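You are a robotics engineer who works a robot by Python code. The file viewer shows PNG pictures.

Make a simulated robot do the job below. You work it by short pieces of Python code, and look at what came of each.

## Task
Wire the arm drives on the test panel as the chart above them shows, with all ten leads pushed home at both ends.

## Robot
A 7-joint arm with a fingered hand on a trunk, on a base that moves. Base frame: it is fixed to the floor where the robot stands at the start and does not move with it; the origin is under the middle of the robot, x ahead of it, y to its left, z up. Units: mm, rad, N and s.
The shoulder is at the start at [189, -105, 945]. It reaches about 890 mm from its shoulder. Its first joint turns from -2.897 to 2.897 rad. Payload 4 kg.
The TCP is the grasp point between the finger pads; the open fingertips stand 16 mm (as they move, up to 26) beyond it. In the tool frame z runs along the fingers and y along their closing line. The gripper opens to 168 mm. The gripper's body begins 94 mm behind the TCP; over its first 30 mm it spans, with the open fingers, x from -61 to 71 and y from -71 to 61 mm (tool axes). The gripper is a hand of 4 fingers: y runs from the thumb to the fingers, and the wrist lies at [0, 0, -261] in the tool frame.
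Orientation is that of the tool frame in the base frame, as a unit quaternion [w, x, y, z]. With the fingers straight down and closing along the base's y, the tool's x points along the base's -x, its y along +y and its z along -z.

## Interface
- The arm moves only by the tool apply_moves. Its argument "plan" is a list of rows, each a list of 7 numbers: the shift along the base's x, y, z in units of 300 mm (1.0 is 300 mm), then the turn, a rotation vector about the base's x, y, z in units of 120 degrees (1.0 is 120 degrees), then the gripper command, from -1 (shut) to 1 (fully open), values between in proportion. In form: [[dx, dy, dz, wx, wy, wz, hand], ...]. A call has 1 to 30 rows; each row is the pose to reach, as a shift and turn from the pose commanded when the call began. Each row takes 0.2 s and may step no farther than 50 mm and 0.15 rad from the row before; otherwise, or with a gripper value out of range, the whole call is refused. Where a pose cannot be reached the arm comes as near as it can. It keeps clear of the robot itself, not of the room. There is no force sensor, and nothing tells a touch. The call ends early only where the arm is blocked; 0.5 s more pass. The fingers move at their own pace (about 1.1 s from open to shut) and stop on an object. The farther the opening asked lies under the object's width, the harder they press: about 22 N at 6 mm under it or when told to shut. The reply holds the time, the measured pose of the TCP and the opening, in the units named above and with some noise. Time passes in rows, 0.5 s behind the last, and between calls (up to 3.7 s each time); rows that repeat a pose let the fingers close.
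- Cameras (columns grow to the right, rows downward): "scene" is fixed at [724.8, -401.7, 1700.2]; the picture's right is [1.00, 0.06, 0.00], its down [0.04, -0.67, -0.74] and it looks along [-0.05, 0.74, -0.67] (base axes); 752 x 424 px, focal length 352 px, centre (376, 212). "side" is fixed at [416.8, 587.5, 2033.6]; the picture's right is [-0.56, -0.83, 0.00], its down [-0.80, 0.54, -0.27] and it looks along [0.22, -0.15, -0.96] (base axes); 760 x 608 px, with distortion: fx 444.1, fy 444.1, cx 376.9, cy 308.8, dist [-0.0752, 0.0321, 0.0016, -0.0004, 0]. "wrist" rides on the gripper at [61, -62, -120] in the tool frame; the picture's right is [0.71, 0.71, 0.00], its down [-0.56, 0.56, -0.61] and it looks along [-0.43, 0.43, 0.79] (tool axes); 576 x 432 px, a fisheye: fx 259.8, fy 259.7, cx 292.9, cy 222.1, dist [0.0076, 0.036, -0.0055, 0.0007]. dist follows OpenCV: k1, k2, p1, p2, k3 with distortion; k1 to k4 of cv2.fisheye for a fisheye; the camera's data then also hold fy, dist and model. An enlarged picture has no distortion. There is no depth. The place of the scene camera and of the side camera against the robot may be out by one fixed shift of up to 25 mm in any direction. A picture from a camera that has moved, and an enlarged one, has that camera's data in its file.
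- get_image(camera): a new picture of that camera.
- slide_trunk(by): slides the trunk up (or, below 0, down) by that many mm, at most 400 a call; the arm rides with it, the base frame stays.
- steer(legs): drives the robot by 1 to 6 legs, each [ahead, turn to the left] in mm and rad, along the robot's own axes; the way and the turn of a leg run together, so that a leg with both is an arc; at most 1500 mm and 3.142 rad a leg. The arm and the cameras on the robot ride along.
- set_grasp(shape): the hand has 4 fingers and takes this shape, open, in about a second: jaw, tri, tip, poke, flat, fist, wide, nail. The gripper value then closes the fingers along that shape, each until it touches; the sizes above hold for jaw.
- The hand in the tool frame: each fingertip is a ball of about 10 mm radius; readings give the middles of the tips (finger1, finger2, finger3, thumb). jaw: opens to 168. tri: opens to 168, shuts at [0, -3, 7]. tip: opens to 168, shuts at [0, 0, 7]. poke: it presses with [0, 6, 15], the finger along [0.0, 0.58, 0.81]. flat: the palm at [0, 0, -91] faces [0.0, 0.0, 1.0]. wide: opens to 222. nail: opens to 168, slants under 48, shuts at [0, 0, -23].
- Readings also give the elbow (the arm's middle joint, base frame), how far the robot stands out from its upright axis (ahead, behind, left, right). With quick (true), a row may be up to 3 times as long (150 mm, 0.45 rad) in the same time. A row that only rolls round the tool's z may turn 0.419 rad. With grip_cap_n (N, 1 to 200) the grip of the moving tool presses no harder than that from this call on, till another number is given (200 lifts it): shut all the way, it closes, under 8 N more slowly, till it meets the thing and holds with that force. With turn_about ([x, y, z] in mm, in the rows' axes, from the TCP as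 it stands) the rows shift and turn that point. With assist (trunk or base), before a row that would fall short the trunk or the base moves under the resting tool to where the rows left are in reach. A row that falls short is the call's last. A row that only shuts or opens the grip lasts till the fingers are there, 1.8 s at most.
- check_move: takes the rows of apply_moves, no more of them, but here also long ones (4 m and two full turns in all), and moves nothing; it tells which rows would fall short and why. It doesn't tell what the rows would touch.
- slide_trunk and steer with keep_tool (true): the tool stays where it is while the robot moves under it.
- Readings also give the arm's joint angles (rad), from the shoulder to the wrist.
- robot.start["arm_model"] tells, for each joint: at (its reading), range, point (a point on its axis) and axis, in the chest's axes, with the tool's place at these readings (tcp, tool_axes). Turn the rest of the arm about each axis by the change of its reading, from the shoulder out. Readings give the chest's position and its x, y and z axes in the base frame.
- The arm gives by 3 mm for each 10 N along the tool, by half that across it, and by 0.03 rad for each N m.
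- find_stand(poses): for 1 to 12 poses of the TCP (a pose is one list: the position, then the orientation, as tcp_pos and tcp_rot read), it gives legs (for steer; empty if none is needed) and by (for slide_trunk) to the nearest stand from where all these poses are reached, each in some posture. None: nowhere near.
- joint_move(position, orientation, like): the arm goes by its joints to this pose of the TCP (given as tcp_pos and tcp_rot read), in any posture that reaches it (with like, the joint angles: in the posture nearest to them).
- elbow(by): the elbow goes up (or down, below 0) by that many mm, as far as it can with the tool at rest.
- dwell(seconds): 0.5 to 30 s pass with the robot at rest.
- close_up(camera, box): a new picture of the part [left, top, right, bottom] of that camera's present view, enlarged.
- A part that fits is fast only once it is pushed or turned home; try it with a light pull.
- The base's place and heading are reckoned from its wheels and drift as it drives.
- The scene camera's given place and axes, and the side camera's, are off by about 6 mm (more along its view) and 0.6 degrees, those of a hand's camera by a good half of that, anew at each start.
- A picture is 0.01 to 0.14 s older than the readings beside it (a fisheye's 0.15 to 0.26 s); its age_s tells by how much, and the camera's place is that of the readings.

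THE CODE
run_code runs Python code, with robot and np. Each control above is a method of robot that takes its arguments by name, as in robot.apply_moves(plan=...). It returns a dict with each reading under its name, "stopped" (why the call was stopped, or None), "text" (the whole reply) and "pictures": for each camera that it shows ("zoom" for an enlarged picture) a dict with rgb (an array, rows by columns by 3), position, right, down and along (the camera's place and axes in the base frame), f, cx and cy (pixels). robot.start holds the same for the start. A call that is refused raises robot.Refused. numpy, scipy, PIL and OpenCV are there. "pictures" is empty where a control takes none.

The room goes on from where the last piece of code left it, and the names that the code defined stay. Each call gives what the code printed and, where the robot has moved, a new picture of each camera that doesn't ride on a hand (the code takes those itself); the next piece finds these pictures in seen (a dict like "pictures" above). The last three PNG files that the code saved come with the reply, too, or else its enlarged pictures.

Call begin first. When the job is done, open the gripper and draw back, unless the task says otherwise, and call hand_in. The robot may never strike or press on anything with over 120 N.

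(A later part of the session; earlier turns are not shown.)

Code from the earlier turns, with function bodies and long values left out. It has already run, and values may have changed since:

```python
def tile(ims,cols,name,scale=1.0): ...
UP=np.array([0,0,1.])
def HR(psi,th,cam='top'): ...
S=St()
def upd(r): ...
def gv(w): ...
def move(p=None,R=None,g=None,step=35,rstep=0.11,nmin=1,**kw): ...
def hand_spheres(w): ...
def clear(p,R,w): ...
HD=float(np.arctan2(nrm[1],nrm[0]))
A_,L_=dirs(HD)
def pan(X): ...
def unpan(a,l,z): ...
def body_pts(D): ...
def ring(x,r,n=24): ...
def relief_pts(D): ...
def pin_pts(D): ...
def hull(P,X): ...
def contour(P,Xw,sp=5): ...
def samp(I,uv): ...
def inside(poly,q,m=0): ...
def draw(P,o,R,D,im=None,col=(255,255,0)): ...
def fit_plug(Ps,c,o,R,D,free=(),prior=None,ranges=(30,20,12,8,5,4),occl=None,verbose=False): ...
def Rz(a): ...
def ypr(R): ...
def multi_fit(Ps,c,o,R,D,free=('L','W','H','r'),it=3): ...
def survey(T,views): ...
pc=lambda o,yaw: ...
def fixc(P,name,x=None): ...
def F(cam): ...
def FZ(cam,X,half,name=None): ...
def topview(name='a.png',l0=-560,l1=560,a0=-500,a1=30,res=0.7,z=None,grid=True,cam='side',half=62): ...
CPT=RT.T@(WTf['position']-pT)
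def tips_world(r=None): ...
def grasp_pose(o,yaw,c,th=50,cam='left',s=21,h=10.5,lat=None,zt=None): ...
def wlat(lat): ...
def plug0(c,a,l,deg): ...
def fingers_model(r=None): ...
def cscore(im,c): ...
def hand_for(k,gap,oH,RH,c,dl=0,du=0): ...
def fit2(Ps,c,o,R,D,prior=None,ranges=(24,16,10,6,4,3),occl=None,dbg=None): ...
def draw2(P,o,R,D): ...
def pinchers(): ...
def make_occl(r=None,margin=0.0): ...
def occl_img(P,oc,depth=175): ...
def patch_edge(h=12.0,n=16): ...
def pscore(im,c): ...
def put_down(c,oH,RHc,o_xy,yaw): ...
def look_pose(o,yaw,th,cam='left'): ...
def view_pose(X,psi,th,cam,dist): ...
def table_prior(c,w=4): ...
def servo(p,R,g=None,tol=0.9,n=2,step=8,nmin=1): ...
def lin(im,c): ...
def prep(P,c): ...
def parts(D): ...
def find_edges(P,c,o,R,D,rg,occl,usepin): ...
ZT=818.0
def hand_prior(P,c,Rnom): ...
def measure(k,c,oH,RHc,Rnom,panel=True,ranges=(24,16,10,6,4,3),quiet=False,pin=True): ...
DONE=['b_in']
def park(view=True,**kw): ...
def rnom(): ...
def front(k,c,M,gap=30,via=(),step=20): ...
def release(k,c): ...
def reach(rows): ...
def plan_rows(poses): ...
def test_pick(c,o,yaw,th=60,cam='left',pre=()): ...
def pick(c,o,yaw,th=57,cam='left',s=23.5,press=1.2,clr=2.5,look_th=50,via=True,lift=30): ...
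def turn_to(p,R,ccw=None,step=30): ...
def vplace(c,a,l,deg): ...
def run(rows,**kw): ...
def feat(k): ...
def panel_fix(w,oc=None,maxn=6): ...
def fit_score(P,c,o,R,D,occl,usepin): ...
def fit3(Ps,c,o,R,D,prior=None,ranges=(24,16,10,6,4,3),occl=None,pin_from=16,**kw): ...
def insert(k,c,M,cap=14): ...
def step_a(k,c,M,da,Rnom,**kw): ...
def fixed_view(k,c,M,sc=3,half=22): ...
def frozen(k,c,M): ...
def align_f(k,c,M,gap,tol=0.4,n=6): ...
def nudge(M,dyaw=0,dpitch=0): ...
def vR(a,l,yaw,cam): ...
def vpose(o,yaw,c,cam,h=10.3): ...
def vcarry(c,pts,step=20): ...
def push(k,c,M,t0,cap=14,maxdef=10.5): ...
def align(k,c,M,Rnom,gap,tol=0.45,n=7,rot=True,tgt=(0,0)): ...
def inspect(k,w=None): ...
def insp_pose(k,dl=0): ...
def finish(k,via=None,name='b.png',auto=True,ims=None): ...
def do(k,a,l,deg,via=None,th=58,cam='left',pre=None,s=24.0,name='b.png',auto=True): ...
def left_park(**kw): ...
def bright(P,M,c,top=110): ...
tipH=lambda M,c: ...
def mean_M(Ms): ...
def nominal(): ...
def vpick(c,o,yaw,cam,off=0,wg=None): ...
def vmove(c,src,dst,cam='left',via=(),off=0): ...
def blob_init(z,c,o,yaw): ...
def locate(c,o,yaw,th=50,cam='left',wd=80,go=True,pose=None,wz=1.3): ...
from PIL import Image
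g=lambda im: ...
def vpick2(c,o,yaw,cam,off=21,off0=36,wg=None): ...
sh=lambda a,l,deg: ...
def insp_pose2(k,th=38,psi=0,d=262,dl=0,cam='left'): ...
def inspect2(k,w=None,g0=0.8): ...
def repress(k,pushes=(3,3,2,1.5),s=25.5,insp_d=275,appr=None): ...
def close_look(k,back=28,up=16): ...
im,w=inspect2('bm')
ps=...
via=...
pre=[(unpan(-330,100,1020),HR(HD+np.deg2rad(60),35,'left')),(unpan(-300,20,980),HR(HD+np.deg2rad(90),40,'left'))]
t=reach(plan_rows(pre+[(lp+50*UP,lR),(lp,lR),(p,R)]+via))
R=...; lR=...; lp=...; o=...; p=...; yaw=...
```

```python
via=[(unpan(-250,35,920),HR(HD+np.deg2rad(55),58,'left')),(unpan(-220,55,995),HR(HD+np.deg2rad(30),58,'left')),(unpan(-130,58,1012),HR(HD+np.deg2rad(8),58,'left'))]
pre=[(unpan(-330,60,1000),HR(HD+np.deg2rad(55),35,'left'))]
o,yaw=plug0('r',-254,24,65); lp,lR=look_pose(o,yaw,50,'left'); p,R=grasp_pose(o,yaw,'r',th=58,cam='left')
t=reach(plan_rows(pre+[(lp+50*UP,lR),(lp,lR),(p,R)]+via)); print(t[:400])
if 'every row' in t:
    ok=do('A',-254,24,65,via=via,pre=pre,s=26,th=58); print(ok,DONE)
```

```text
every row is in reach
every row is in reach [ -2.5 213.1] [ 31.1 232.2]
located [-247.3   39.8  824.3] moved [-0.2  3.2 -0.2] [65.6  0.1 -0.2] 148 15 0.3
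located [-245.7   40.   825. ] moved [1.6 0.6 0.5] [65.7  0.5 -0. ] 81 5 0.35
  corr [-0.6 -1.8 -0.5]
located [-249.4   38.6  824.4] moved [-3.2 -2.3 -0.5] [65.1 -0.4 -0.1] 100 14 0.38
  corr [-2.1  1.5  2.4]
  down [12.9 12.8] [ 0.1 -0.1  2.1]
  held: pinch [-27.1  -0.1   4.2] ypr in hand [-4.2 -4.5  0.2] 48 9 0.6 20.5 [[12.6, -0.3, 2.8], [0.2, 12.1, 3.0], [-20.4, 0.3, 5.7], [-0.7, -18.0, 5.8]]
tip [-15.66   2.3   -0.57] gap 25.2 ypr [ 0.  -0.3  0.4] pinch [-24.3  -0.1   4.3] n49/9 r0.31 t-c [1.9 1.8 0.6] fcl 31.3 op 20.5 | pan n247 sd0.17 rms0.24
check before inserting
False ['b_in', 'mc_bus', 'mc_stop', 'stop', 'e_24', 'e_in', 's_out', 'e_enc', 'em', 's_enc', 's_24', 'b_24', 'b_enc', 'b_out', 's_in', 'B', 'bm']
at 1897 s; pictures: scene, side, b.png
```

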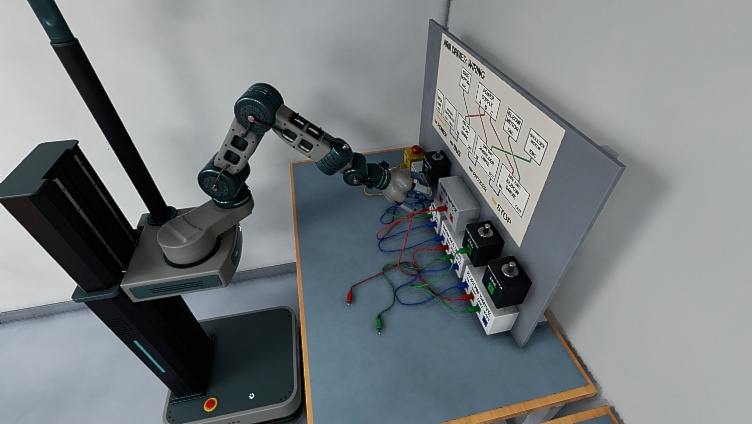

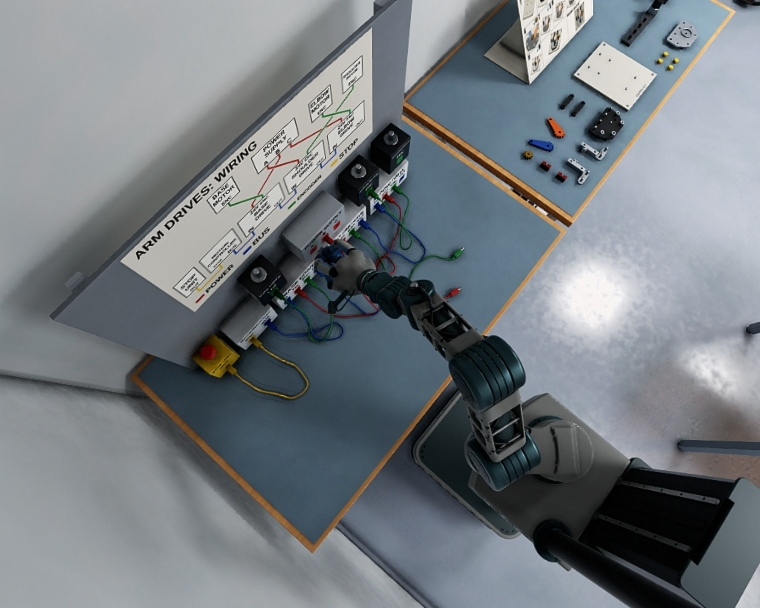

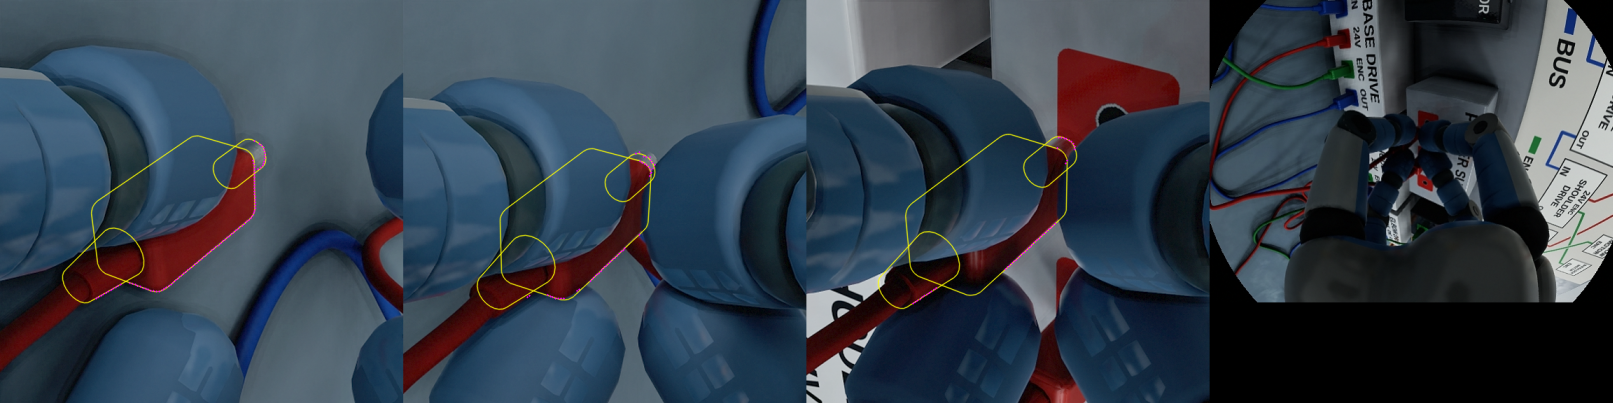

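```python
k='A'; c='r'; Rn=rnom(); M=measure(k,c,S.M['oH'],S.M['RH'],Rn,ranges=(12,8,5,4,3)); im0=g(M['im'])
M=align(k,c,M,Rn,8,tol=1.0,n=3); im1=g(M['im']); M=align(k,c,M,Rn,3); S.M=M
tile([im0,im1,g(M['im'])],3,'b.png',1.1)
```

```text
tip [-15.65   2.3   -0.54] gap 25.1 ypr [ 0.1 -0.3  0.1] pinch [-24.3  -0.1   4.3] n50/9 r0.37 t-c [1.9 1.8 0.6] fcl 31.3 op 20.5 | pan n247 sd0.17 rms0.24
aligned [-7.5  0.1  0.6] ypr [0.2 0.  0.5] pinch [-24.1  -0.    4.3] 50 10 0.35 it 1
aligned [-2.6 -0.  -0.4] ypr [-0.1 -0.3  0.4] pinch [-24.3  -0.    4.3] 47 10 0.36 it 1
at 1899 s; pictures: scene, side, b.png
```

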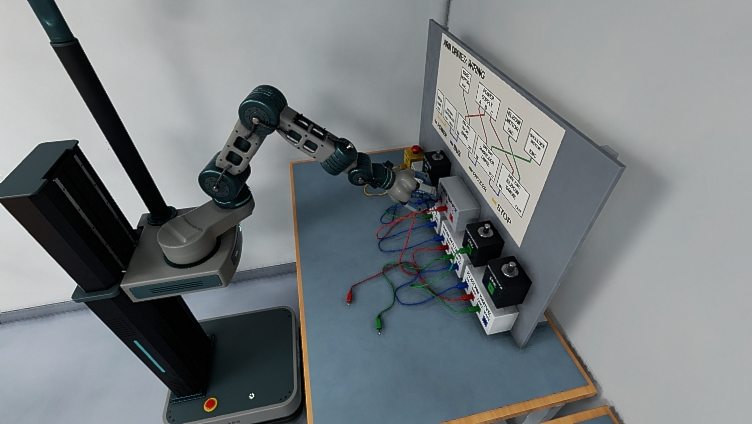

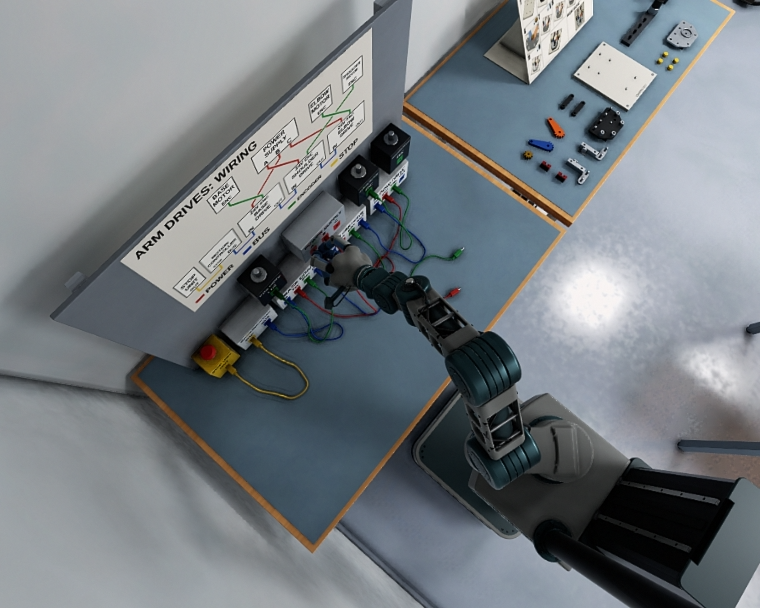

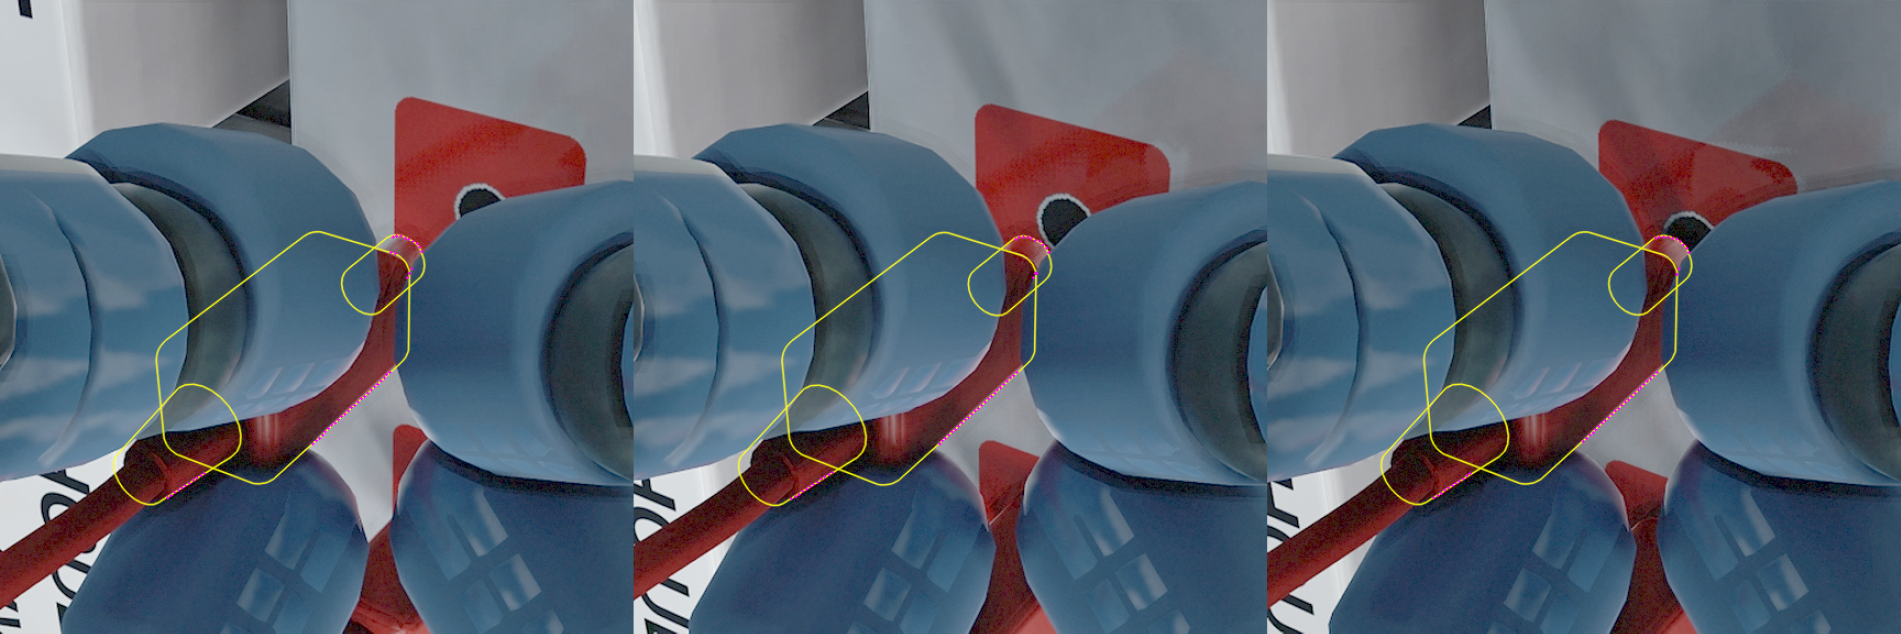

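```python
S.t0=M['true'][0]; M,ims,ok=push(k,c,M,S.t0); S.M=M; print(ok)
ims=[g(i) for i in ims]
if ok:
    release(k,c); move(S.cp-20*A_+UP*25,g=gv(40))
    p,R=insp_pose2(k,d=290); move(p,R,g=gv(90)); upd(robot.dwell(seconds=0.6)); im,w=inspect2(k); ims.append(im)
    left_park(l0=-450,l1=200,res=0.5)
tile(ims,3,'b.png',1.0)
```

```text
[gap 10.2 df 0.6 s -23.8 fc 16] [gap 8.7 df 2.3 s -24.2 fc 15] [gap 5.6 df 3.1 s -24.8 fc 13] [gap 4.9 df 4.8 s -24.3 fc 12] [gap 2.2 df 4.4 s -24.4 fc 10] [gap 0.8 df 4.8 s -24.3 fc 9] [gap 0.5 df 6.4 s -24.1 fc 9] [gap 0.3 df 7.7 s -23.7 fc 7] [gap 1.0 df -0.6 s -25.0 fc 10] 
  pull 0.6 gap 0.3 -> 1.0
True
A gap 0.69 lat 0.03 up -0.07 [-0.9  1.2 10.7] 85 0.43 pan 126 0.3
at 1921 s; pictures: scene, side, a.png, b.png
```

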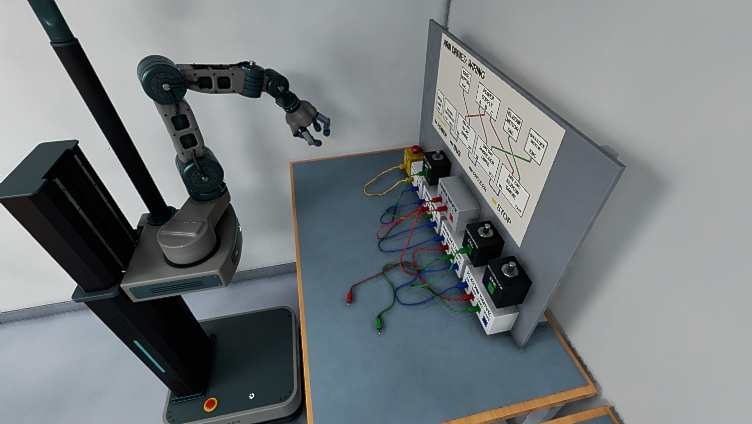

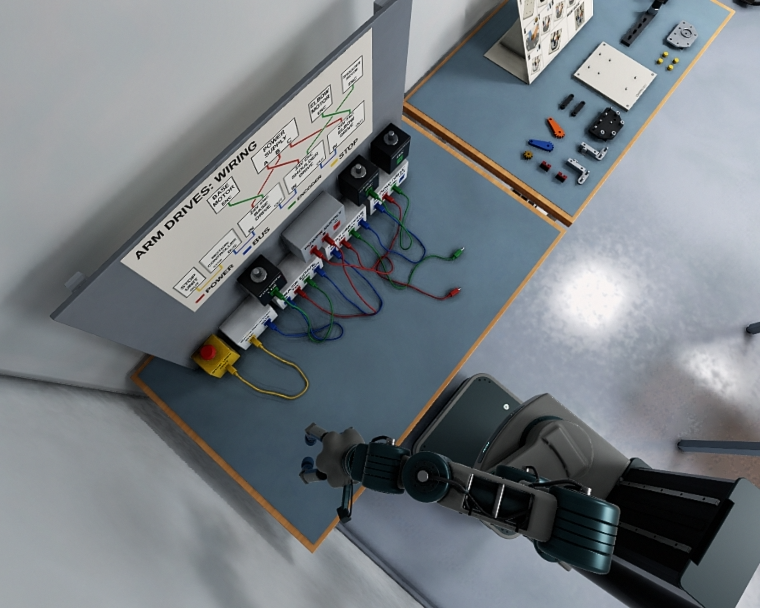

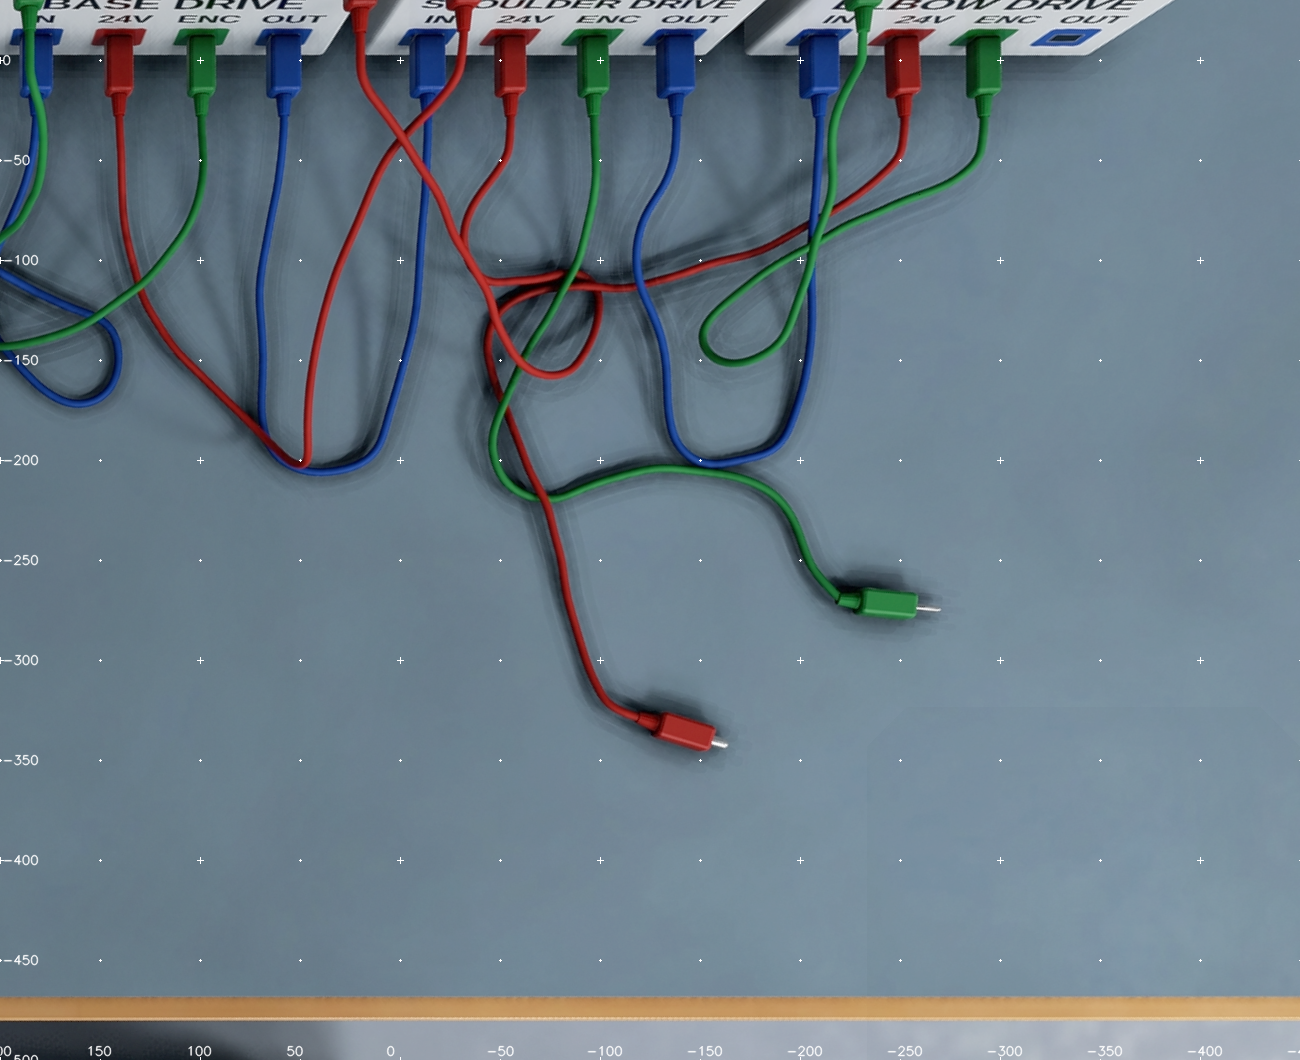

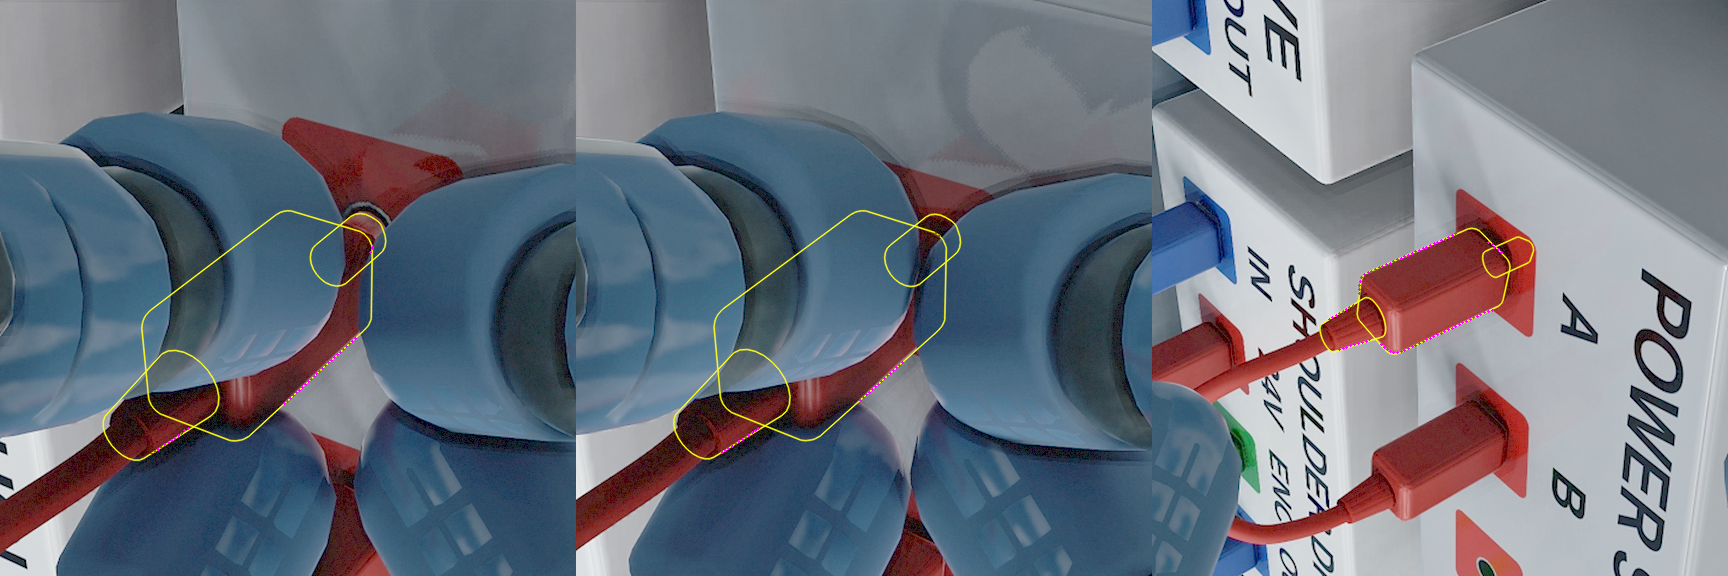

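```python
for c,a,l,dgs in [('r',-336,-143,(-108,-100,-90,-80)),('g',-272,-245,(-95,-85,-70,-55))]:
  for dg in dgs:
    o,yaw=plug0(c,a,l,dg); lp,lR=look_pose(o,yaw,50,'left'); p,R=grasp_pose(o,yaw,c,th=58,cam='left')
    print(c,dg,reach(plan_rows([(unpan(-330,0,1020),HR(HD+np.deg2rad(-50),35,'left')),(lp+50*UP,lR),(lp,lR),(p,R)]))[:130],pan(p-261*R[:,2]).round(),pan(p+R@CPT).round())
Image.fromarray(np.zeros((8,8,3),np.uint8)).save('z.png')
```

```text
r -108 every row is in reach [-266.   71.  984.] [-220.  -67.  906.]
r -100 every row is in reach [-297.   79.  984.] [-232.  -52.  906.]
r -90 every row is in reach [-336.   82.  984.] [-250.  -35.  906.]
r -80 every row is in reach [-375.   79.  984.] [-270.  -22.  906.]
g -95 every row is in reach [-252.  -21.  984.] [-177. -145.  906.]
g -85 every row is in reach [-292.  -21.  984.] [-195. -130.  906.]
g -70 every row is in reach [-349.  -33.  984.] [-228. -114.  906.]
g -55 every row is in reach [-401.  -61.  984.] [-263. -107.  906.]
at 1921 s; pictures: scene, side, z.png
```

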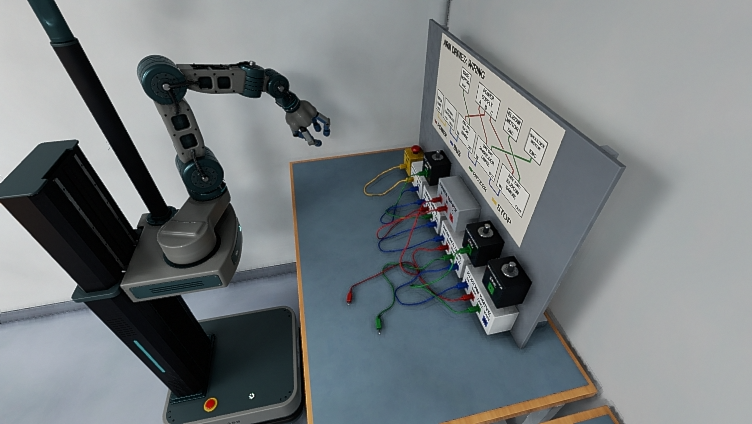

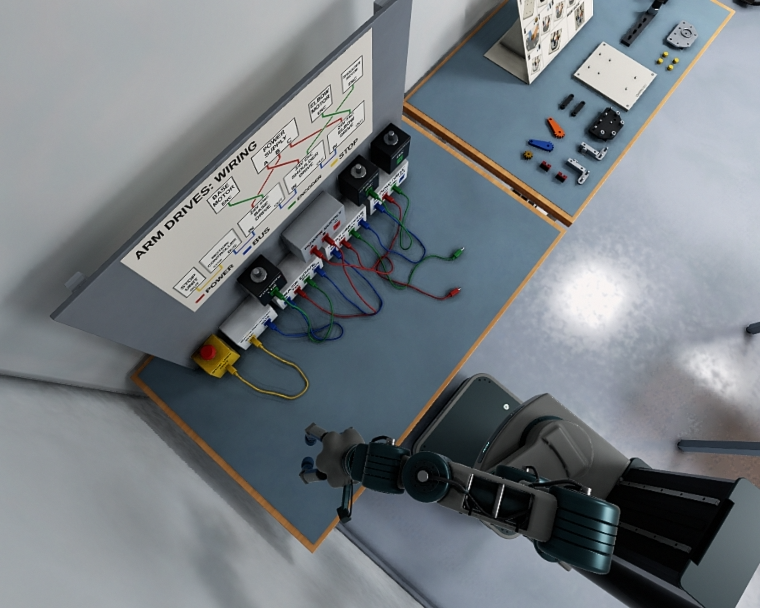

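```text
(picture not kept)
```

```python
def cab_clear(pts,p,R,w):
    pts=np.array(pts,float); Q=np.vstack([np.linspace(pts[i],pts[i+1],12) for i in range(len(pts)-1)])
    X=np.array([unpan(q[0],q[1],ZT+(q[2] if len(q)>2 else 3)) for q in Q]); s=hand_spheres(w); C=p+s[:,:3]@R.T
    D=np.linalg.norm(C[:,None]-X[None],axis=2)-s[:,3:4]-2.5; i,j=np.unravel_index(D.argmin(),D.shape); return round(D.min(),1),Q[j].round()
o,yaw=plug0('r',-336,-143,-108); p,R=grasp_pose(o,yaw,'r',th=58,cam='left',lat=19,s=27.5)
cab=[(-329,-119),(-324,-107),(-312,-99),(-300,-94),(-270,-85),(-240,-78),(-218,-72)]
print(cab_clear(cab,p,R,wlat(19)),cab_clear(cab,p,R,22))
o,yaw=plug0('g',-272,-245,-95); p,R=grasp_pose(o,yaw,'g',th=58,cam='left',lat=19,s=27)
cab=[(-270,-219),(-258,-208),(-240,-200),(-222,-190),(-210,-175),(-205,-150)]
print(cab_clear(cab,p,R,wlat(19)),cab_clear(cab,p,R,22))
Image.fromarray(np.zeros((8,8,3),np.uint8)).save('z.png')
```

```text
(np.float64(1.4), array([-278.,  -87.])) (np.float64(2.2), array([-281.,  -88.]))
(np.float64(1.7), array([-243., -201.])) (np.float64(3.4), array([-224., -191.]))
at 1921 s; pictures: z.png
```

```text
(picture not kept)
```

```python
via=[(unpan(-315,-135,930),HR(HD+np.deg2rad(-80),58,'left')),(unpan(-255,-90,1000),HR(HD+np.deg2rad(-40),58,'left')),(unpan(-130,-40,1014),HR(HD+np.deg2rad(-5),58,'left'))]
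pre=[(unpan(-350,0,1020),HR(HD+np.deg2rad(-50),35,'left')),(unpan(-350,-90,970),HR(HD+np.deg2rad(-90),40,'left'))]
o,yaw=plug0('r',-336,-143,-108); lp,lR=look_pose(o,yaw,50,'left'); p,R=grasp_pose(o,yaw,'r',th=58,cam='left')
t=reach(plan_rows(pre+[(lp+50*UP,lR),(lp,lR),(p,R)]+via)); print(t[:400])
if 'every row' in t:
    ok=do('C',-336,-143,-108,via=via,pre=pre,s=26,th=58); print(ok,DONE)
```

```text
every row is in reach
every row is in reach [ -2.5 192.5] [ 31.1 169.1]
located [-343.1 -156.9  824.5] moved [-2.5 -1.3 -0. ] [-106.7    0.2    0. ] 138 15 0.43
located [-341.1 -156.7  825.2] moved [1.9 0.7 0.7] [-106.7    0.5   -0.1] 93 13 0.44
  corr [ 0.5 -0.8  0.3]
  down [13.1 12.1] [1.3 1.8 3.6]
  held: pinch [-23.8   0.    3. ] ypr in hand [-2.7 -0.7  0.6] 77 10 0.5 20.3 [[14.6, 0.4, 5.2], [-0.3, 14.6, 4.7], [-20.5, 0.4, 5.5], [0.3, -19.8, 7.3]]
tip [-15.43   1.36  -0.78] gap 24.9 ypr [-2.  -1.8  0.3] pinch [-23.4   0.    2.8] n52/10 r0.45 t-c [2.5 2.3 0.4] fcl 29.7 op 18.8 | pan n238 sd0.18 rms0.43
aligned [-8.  -1.1 -0.9] ypr [-0.4 -0.8 -0. ] pinch [-25.7   0.    2.8] 54 11 0.43 it 2
aligned [-2.2 -0.5  0. ] ypr [-0.5 -0.5  0.1] pinch [-24.7  -0.    2.9] 59 8 0.45 it 3
[gap 9.9 df 0.5 s -24.0 fc 15] [gap 10.5 df 2.4 s -23.4 fc 16] [gap 10.2 df 4.7 s -23.0 fc 16] stalled at the mouth
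C False
False ['b_in', 'mc_bus', 'mc_stop', 'stop', 'e_24', 'e_in', 's_out', 'e_enc', 'em', 's_enc', 's_24', 'b_24', 'b_enc', 'b_out', 's_in', 'B', 'bm', 'A']
at 1958 s; pictures: scene, side, b.png
```

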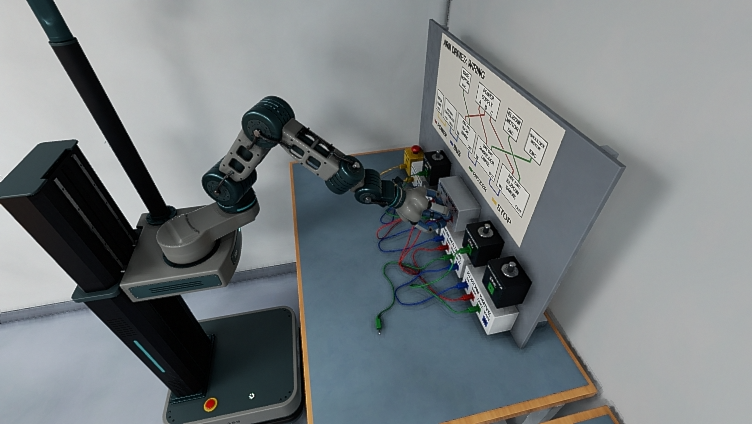

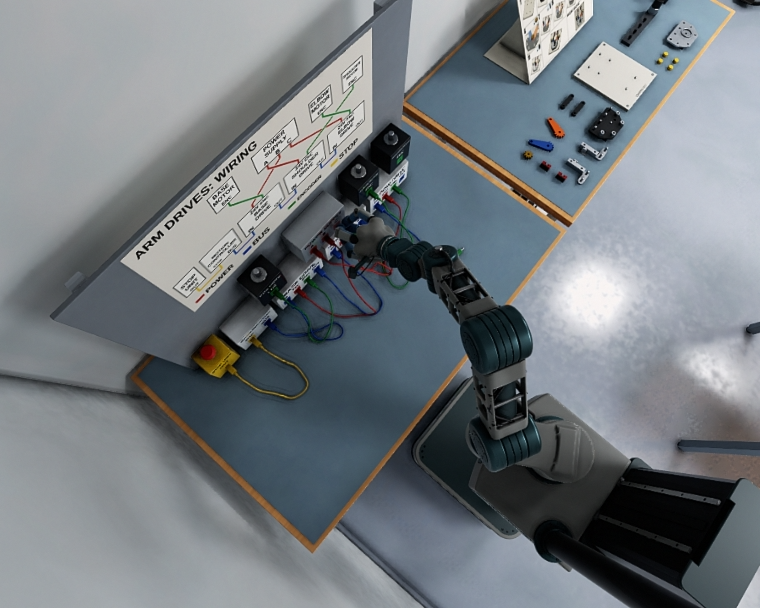

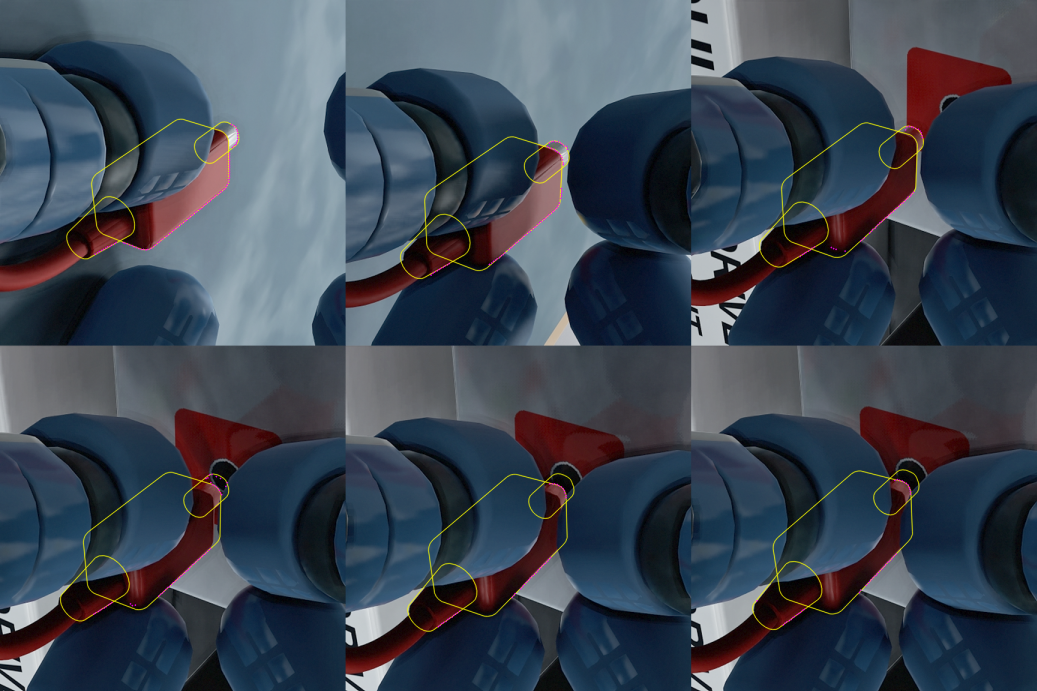

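```python
k='C'; c='r'; Rn=rnom(); M=S.M; p_near=S.cp-17*A_
move(S.cp-12*A_,step=4,grip_cap_n=7); Ms=[]; ims=[]
for d in [(-45,0,0),(-25,-15,-10),(-15,15,20)]:
    move(S.cp+d[0]*A_+d[1]*L_+d[2]*UP,step=15); upd(robot.dwell(seconds=0.7))
    M=measure(k,c,M['oH'],M['RH'],Rn,panel=False,ranges=(16,10,6,4,3)); Ms.append(M); ims.append(g(M['im']))
    print('  tip in hand',(M['oH']+M['RH'][:,0]*9.5).round(2),ypr(Rn.T@M['RH']).round(1))
tile(ims,3,'b.png',1.1)
```

```text
tip [-51.36  -0.88  -0.91] gap 60.8 ypr [-1.3 -3.6  0.7] pinch [-22.9   0.    2.9] n79/11 r0.4 t-c [3.8 2.7 1.4] fcl 63.0 op 21.2
  tip in hand [-0.99 -0.71 36.58] [-0.2 -3.3  1. ]
tip [-77.81 -16.14 -10.99] gap 87.3 ypr [-2.  -4.3  0.8] pinch [-22.5   0.1   2.6] n79/13 r0.44 t-c [2.5 2.7 1.8] fcl 90.1 op 21.0
  tip in hand [-1.46 -0.9  36.71] [-0.7 -4.   0.9]
tip [-92.88  -1.98   8.71] gap 102.4 ypr [-2.3 -3.3  0.1] pinch [-22.9   0.1   2.9] n81/15 r0.49 t-c [2.4 2.  0.8] fcl 105.2 op 20.9
  tip in hand [-1.11 -0.33 36.31] [-1.1 -2.9  0.3]
at 1964 s; pictures: scene, side, b.png
```

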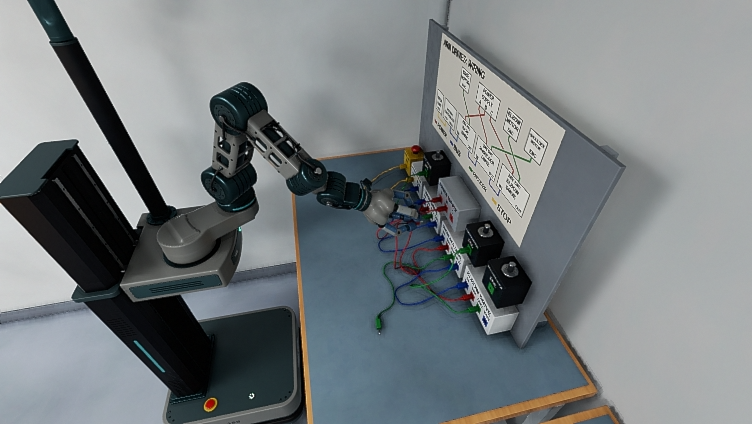

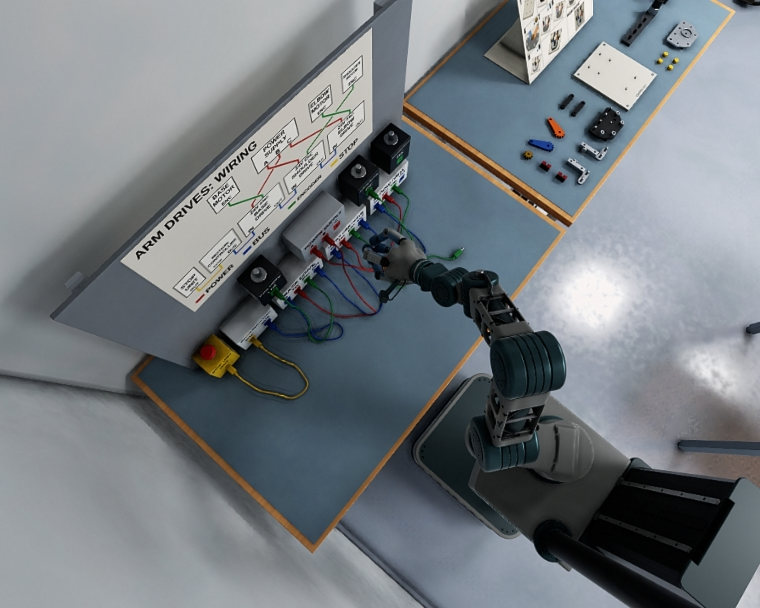

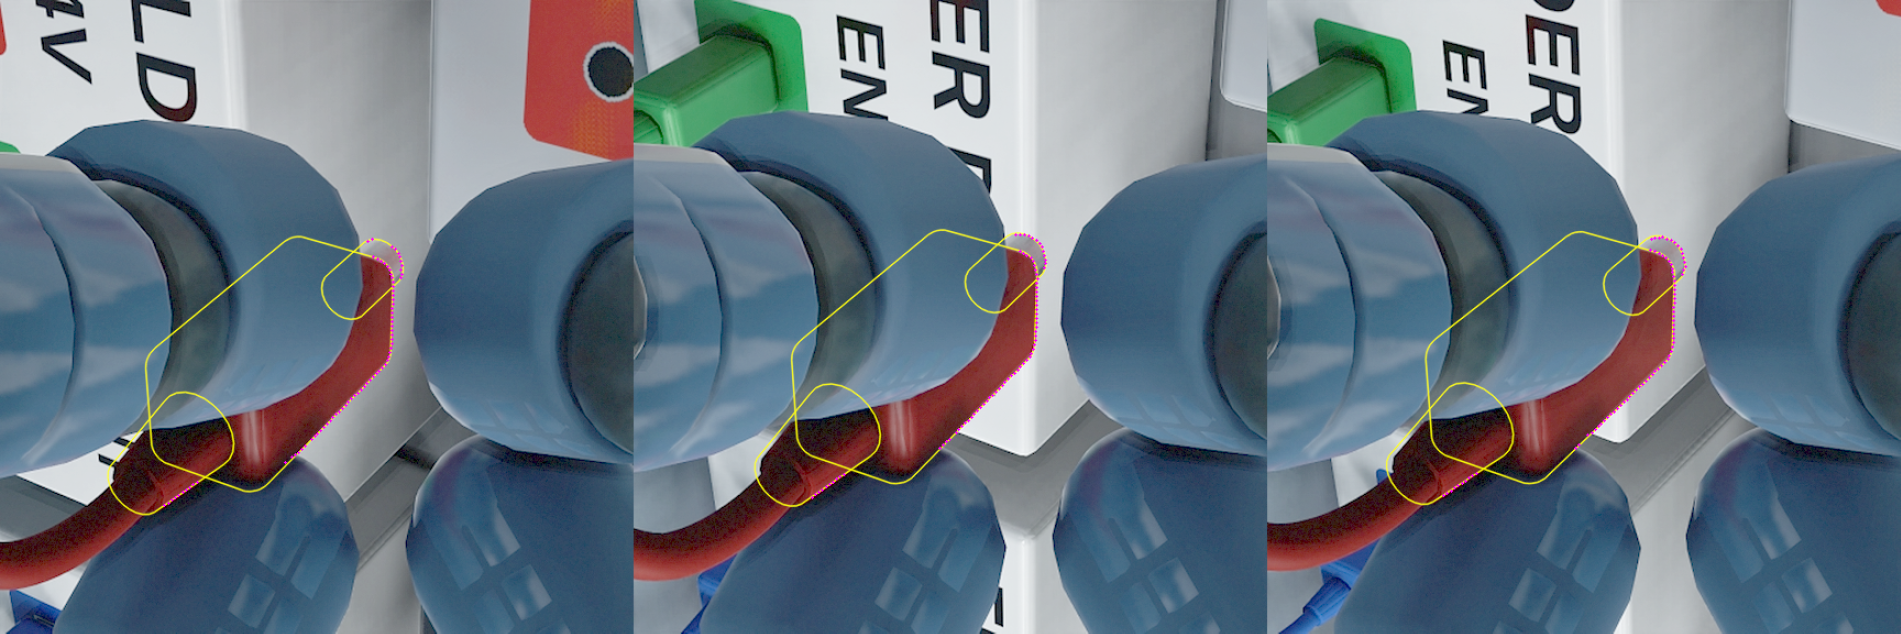

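```python
M=mean_M(Ms[1:]); move(p_near-8*A_+UP*3,step=15); upd(robot.dwell(seconds=0.6))
M=align_f(k,c,M,8,tol=1.0); im0=g(M['im']); M=align_f(k,c,M,2.5); S.M=M
M2=measure(k,c,M['oH'],M['RH'],Rn,ranges=(5,4,3))
tile([im0,g(M['im']),g(M['z']['rgb'])],3,'b.png',1.1)
```

```text
aligned(f) [-8.4 -0.3 -0.1] [-0.3 -0.2  0.6] 2 0.18
aligned(f) [-2.6 -0.4 -0.2] [-0.4 -0.2  0.6] 2 0.16
tip [-2.47 -0.5  -0.25] gap 12.0 ypr [-0.7 -0.4  0.1] pinch [-23.1   0.    2.9] n59/15 r0.33 t-c [1.9 1.1 0.5] fcl 16.5 op 20.9 | pan n233 sd0.16 rms0.39
at 1971 s; pictures: scene, side, b.png
```

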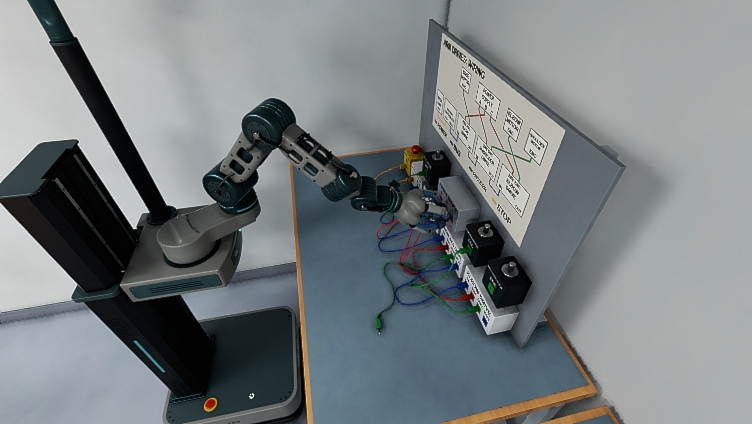

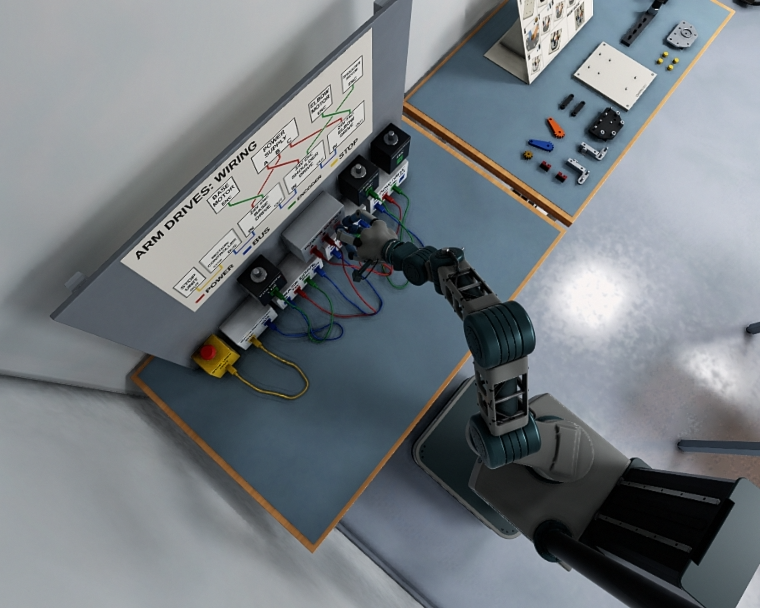

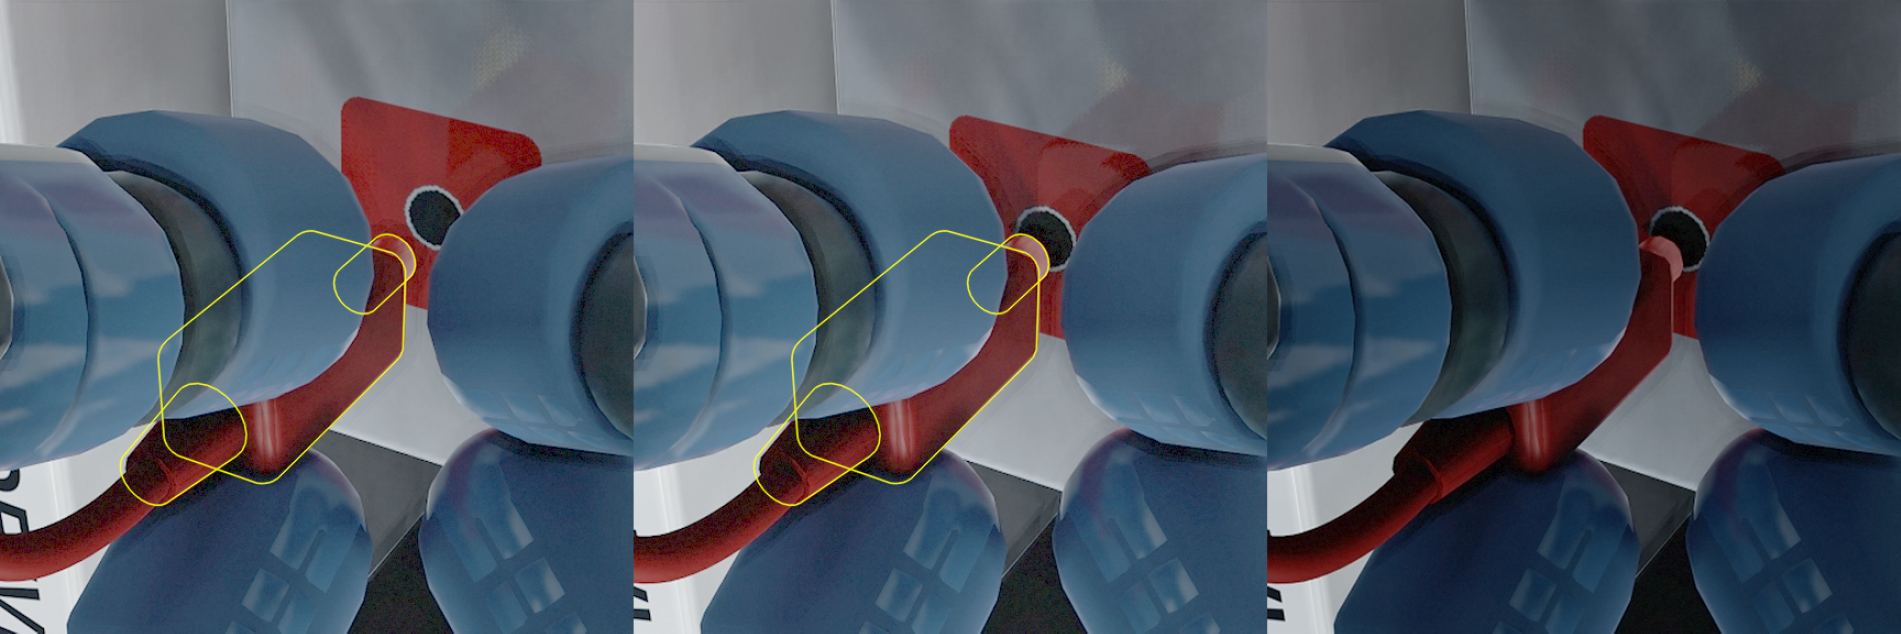

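```python
move(S.cp+0.6*L_+0.25*UP); upd(robot.dwell(seconds=0.5)); M=frozen(k,c,M); print(M['d'].round(2))
S.t0=M['true'][0]; M,ims,ok=push(k,c,M,S.t0); S.M=M; print(ok)
ims=[g(i) for i in ims]
if ok:
    release(k,c); move(S.cp-20*A_+UP*25,g=gv(40))
    p,R=insp_pose2(k,d=295); move(p,R,g=gv(90)); upd(robot.dwell(seconds=0.6)); im,w=inspect2(k); ims.append(im)
    left_park(l0=-450,l1=200,res=0.5)
tile(ims,3,'b.png',1.0)
```

```text
[-2.32  0.68 -0.36]
[gap 7.1 df 0.8 s -26.0 fc 14] [gap 7.0 df 1.7 s -23.5 fc 15] [gap 6.7 df 3.3 s -22.3 fc 15] [gap 3.3 df 4.8 s -24.4 fc 12] [gap 3.1 df 4.3 s -21.9 fc 11] [gap 1.5 df 4.6 s -21.9 fc 10] [gap 1.4 df 6.3 s -22.3 fc 9] [gap -1.4 df 7.5 s -24.3 fc 7] [gap -1.2 df 8.9 s -23.7 fc 7] [gap 1.5 df -0.3 s -22.7 fc 8] 
  pull 0.3 gap -1.2 -> 1.5
True
C gap 0.31 lat 0.09 up -0.12 [-0.3  0.5 -9. ] 80 0.44 pan 131 0.44
at 1996 s; pictures: scene, side, a.png, b.png
```

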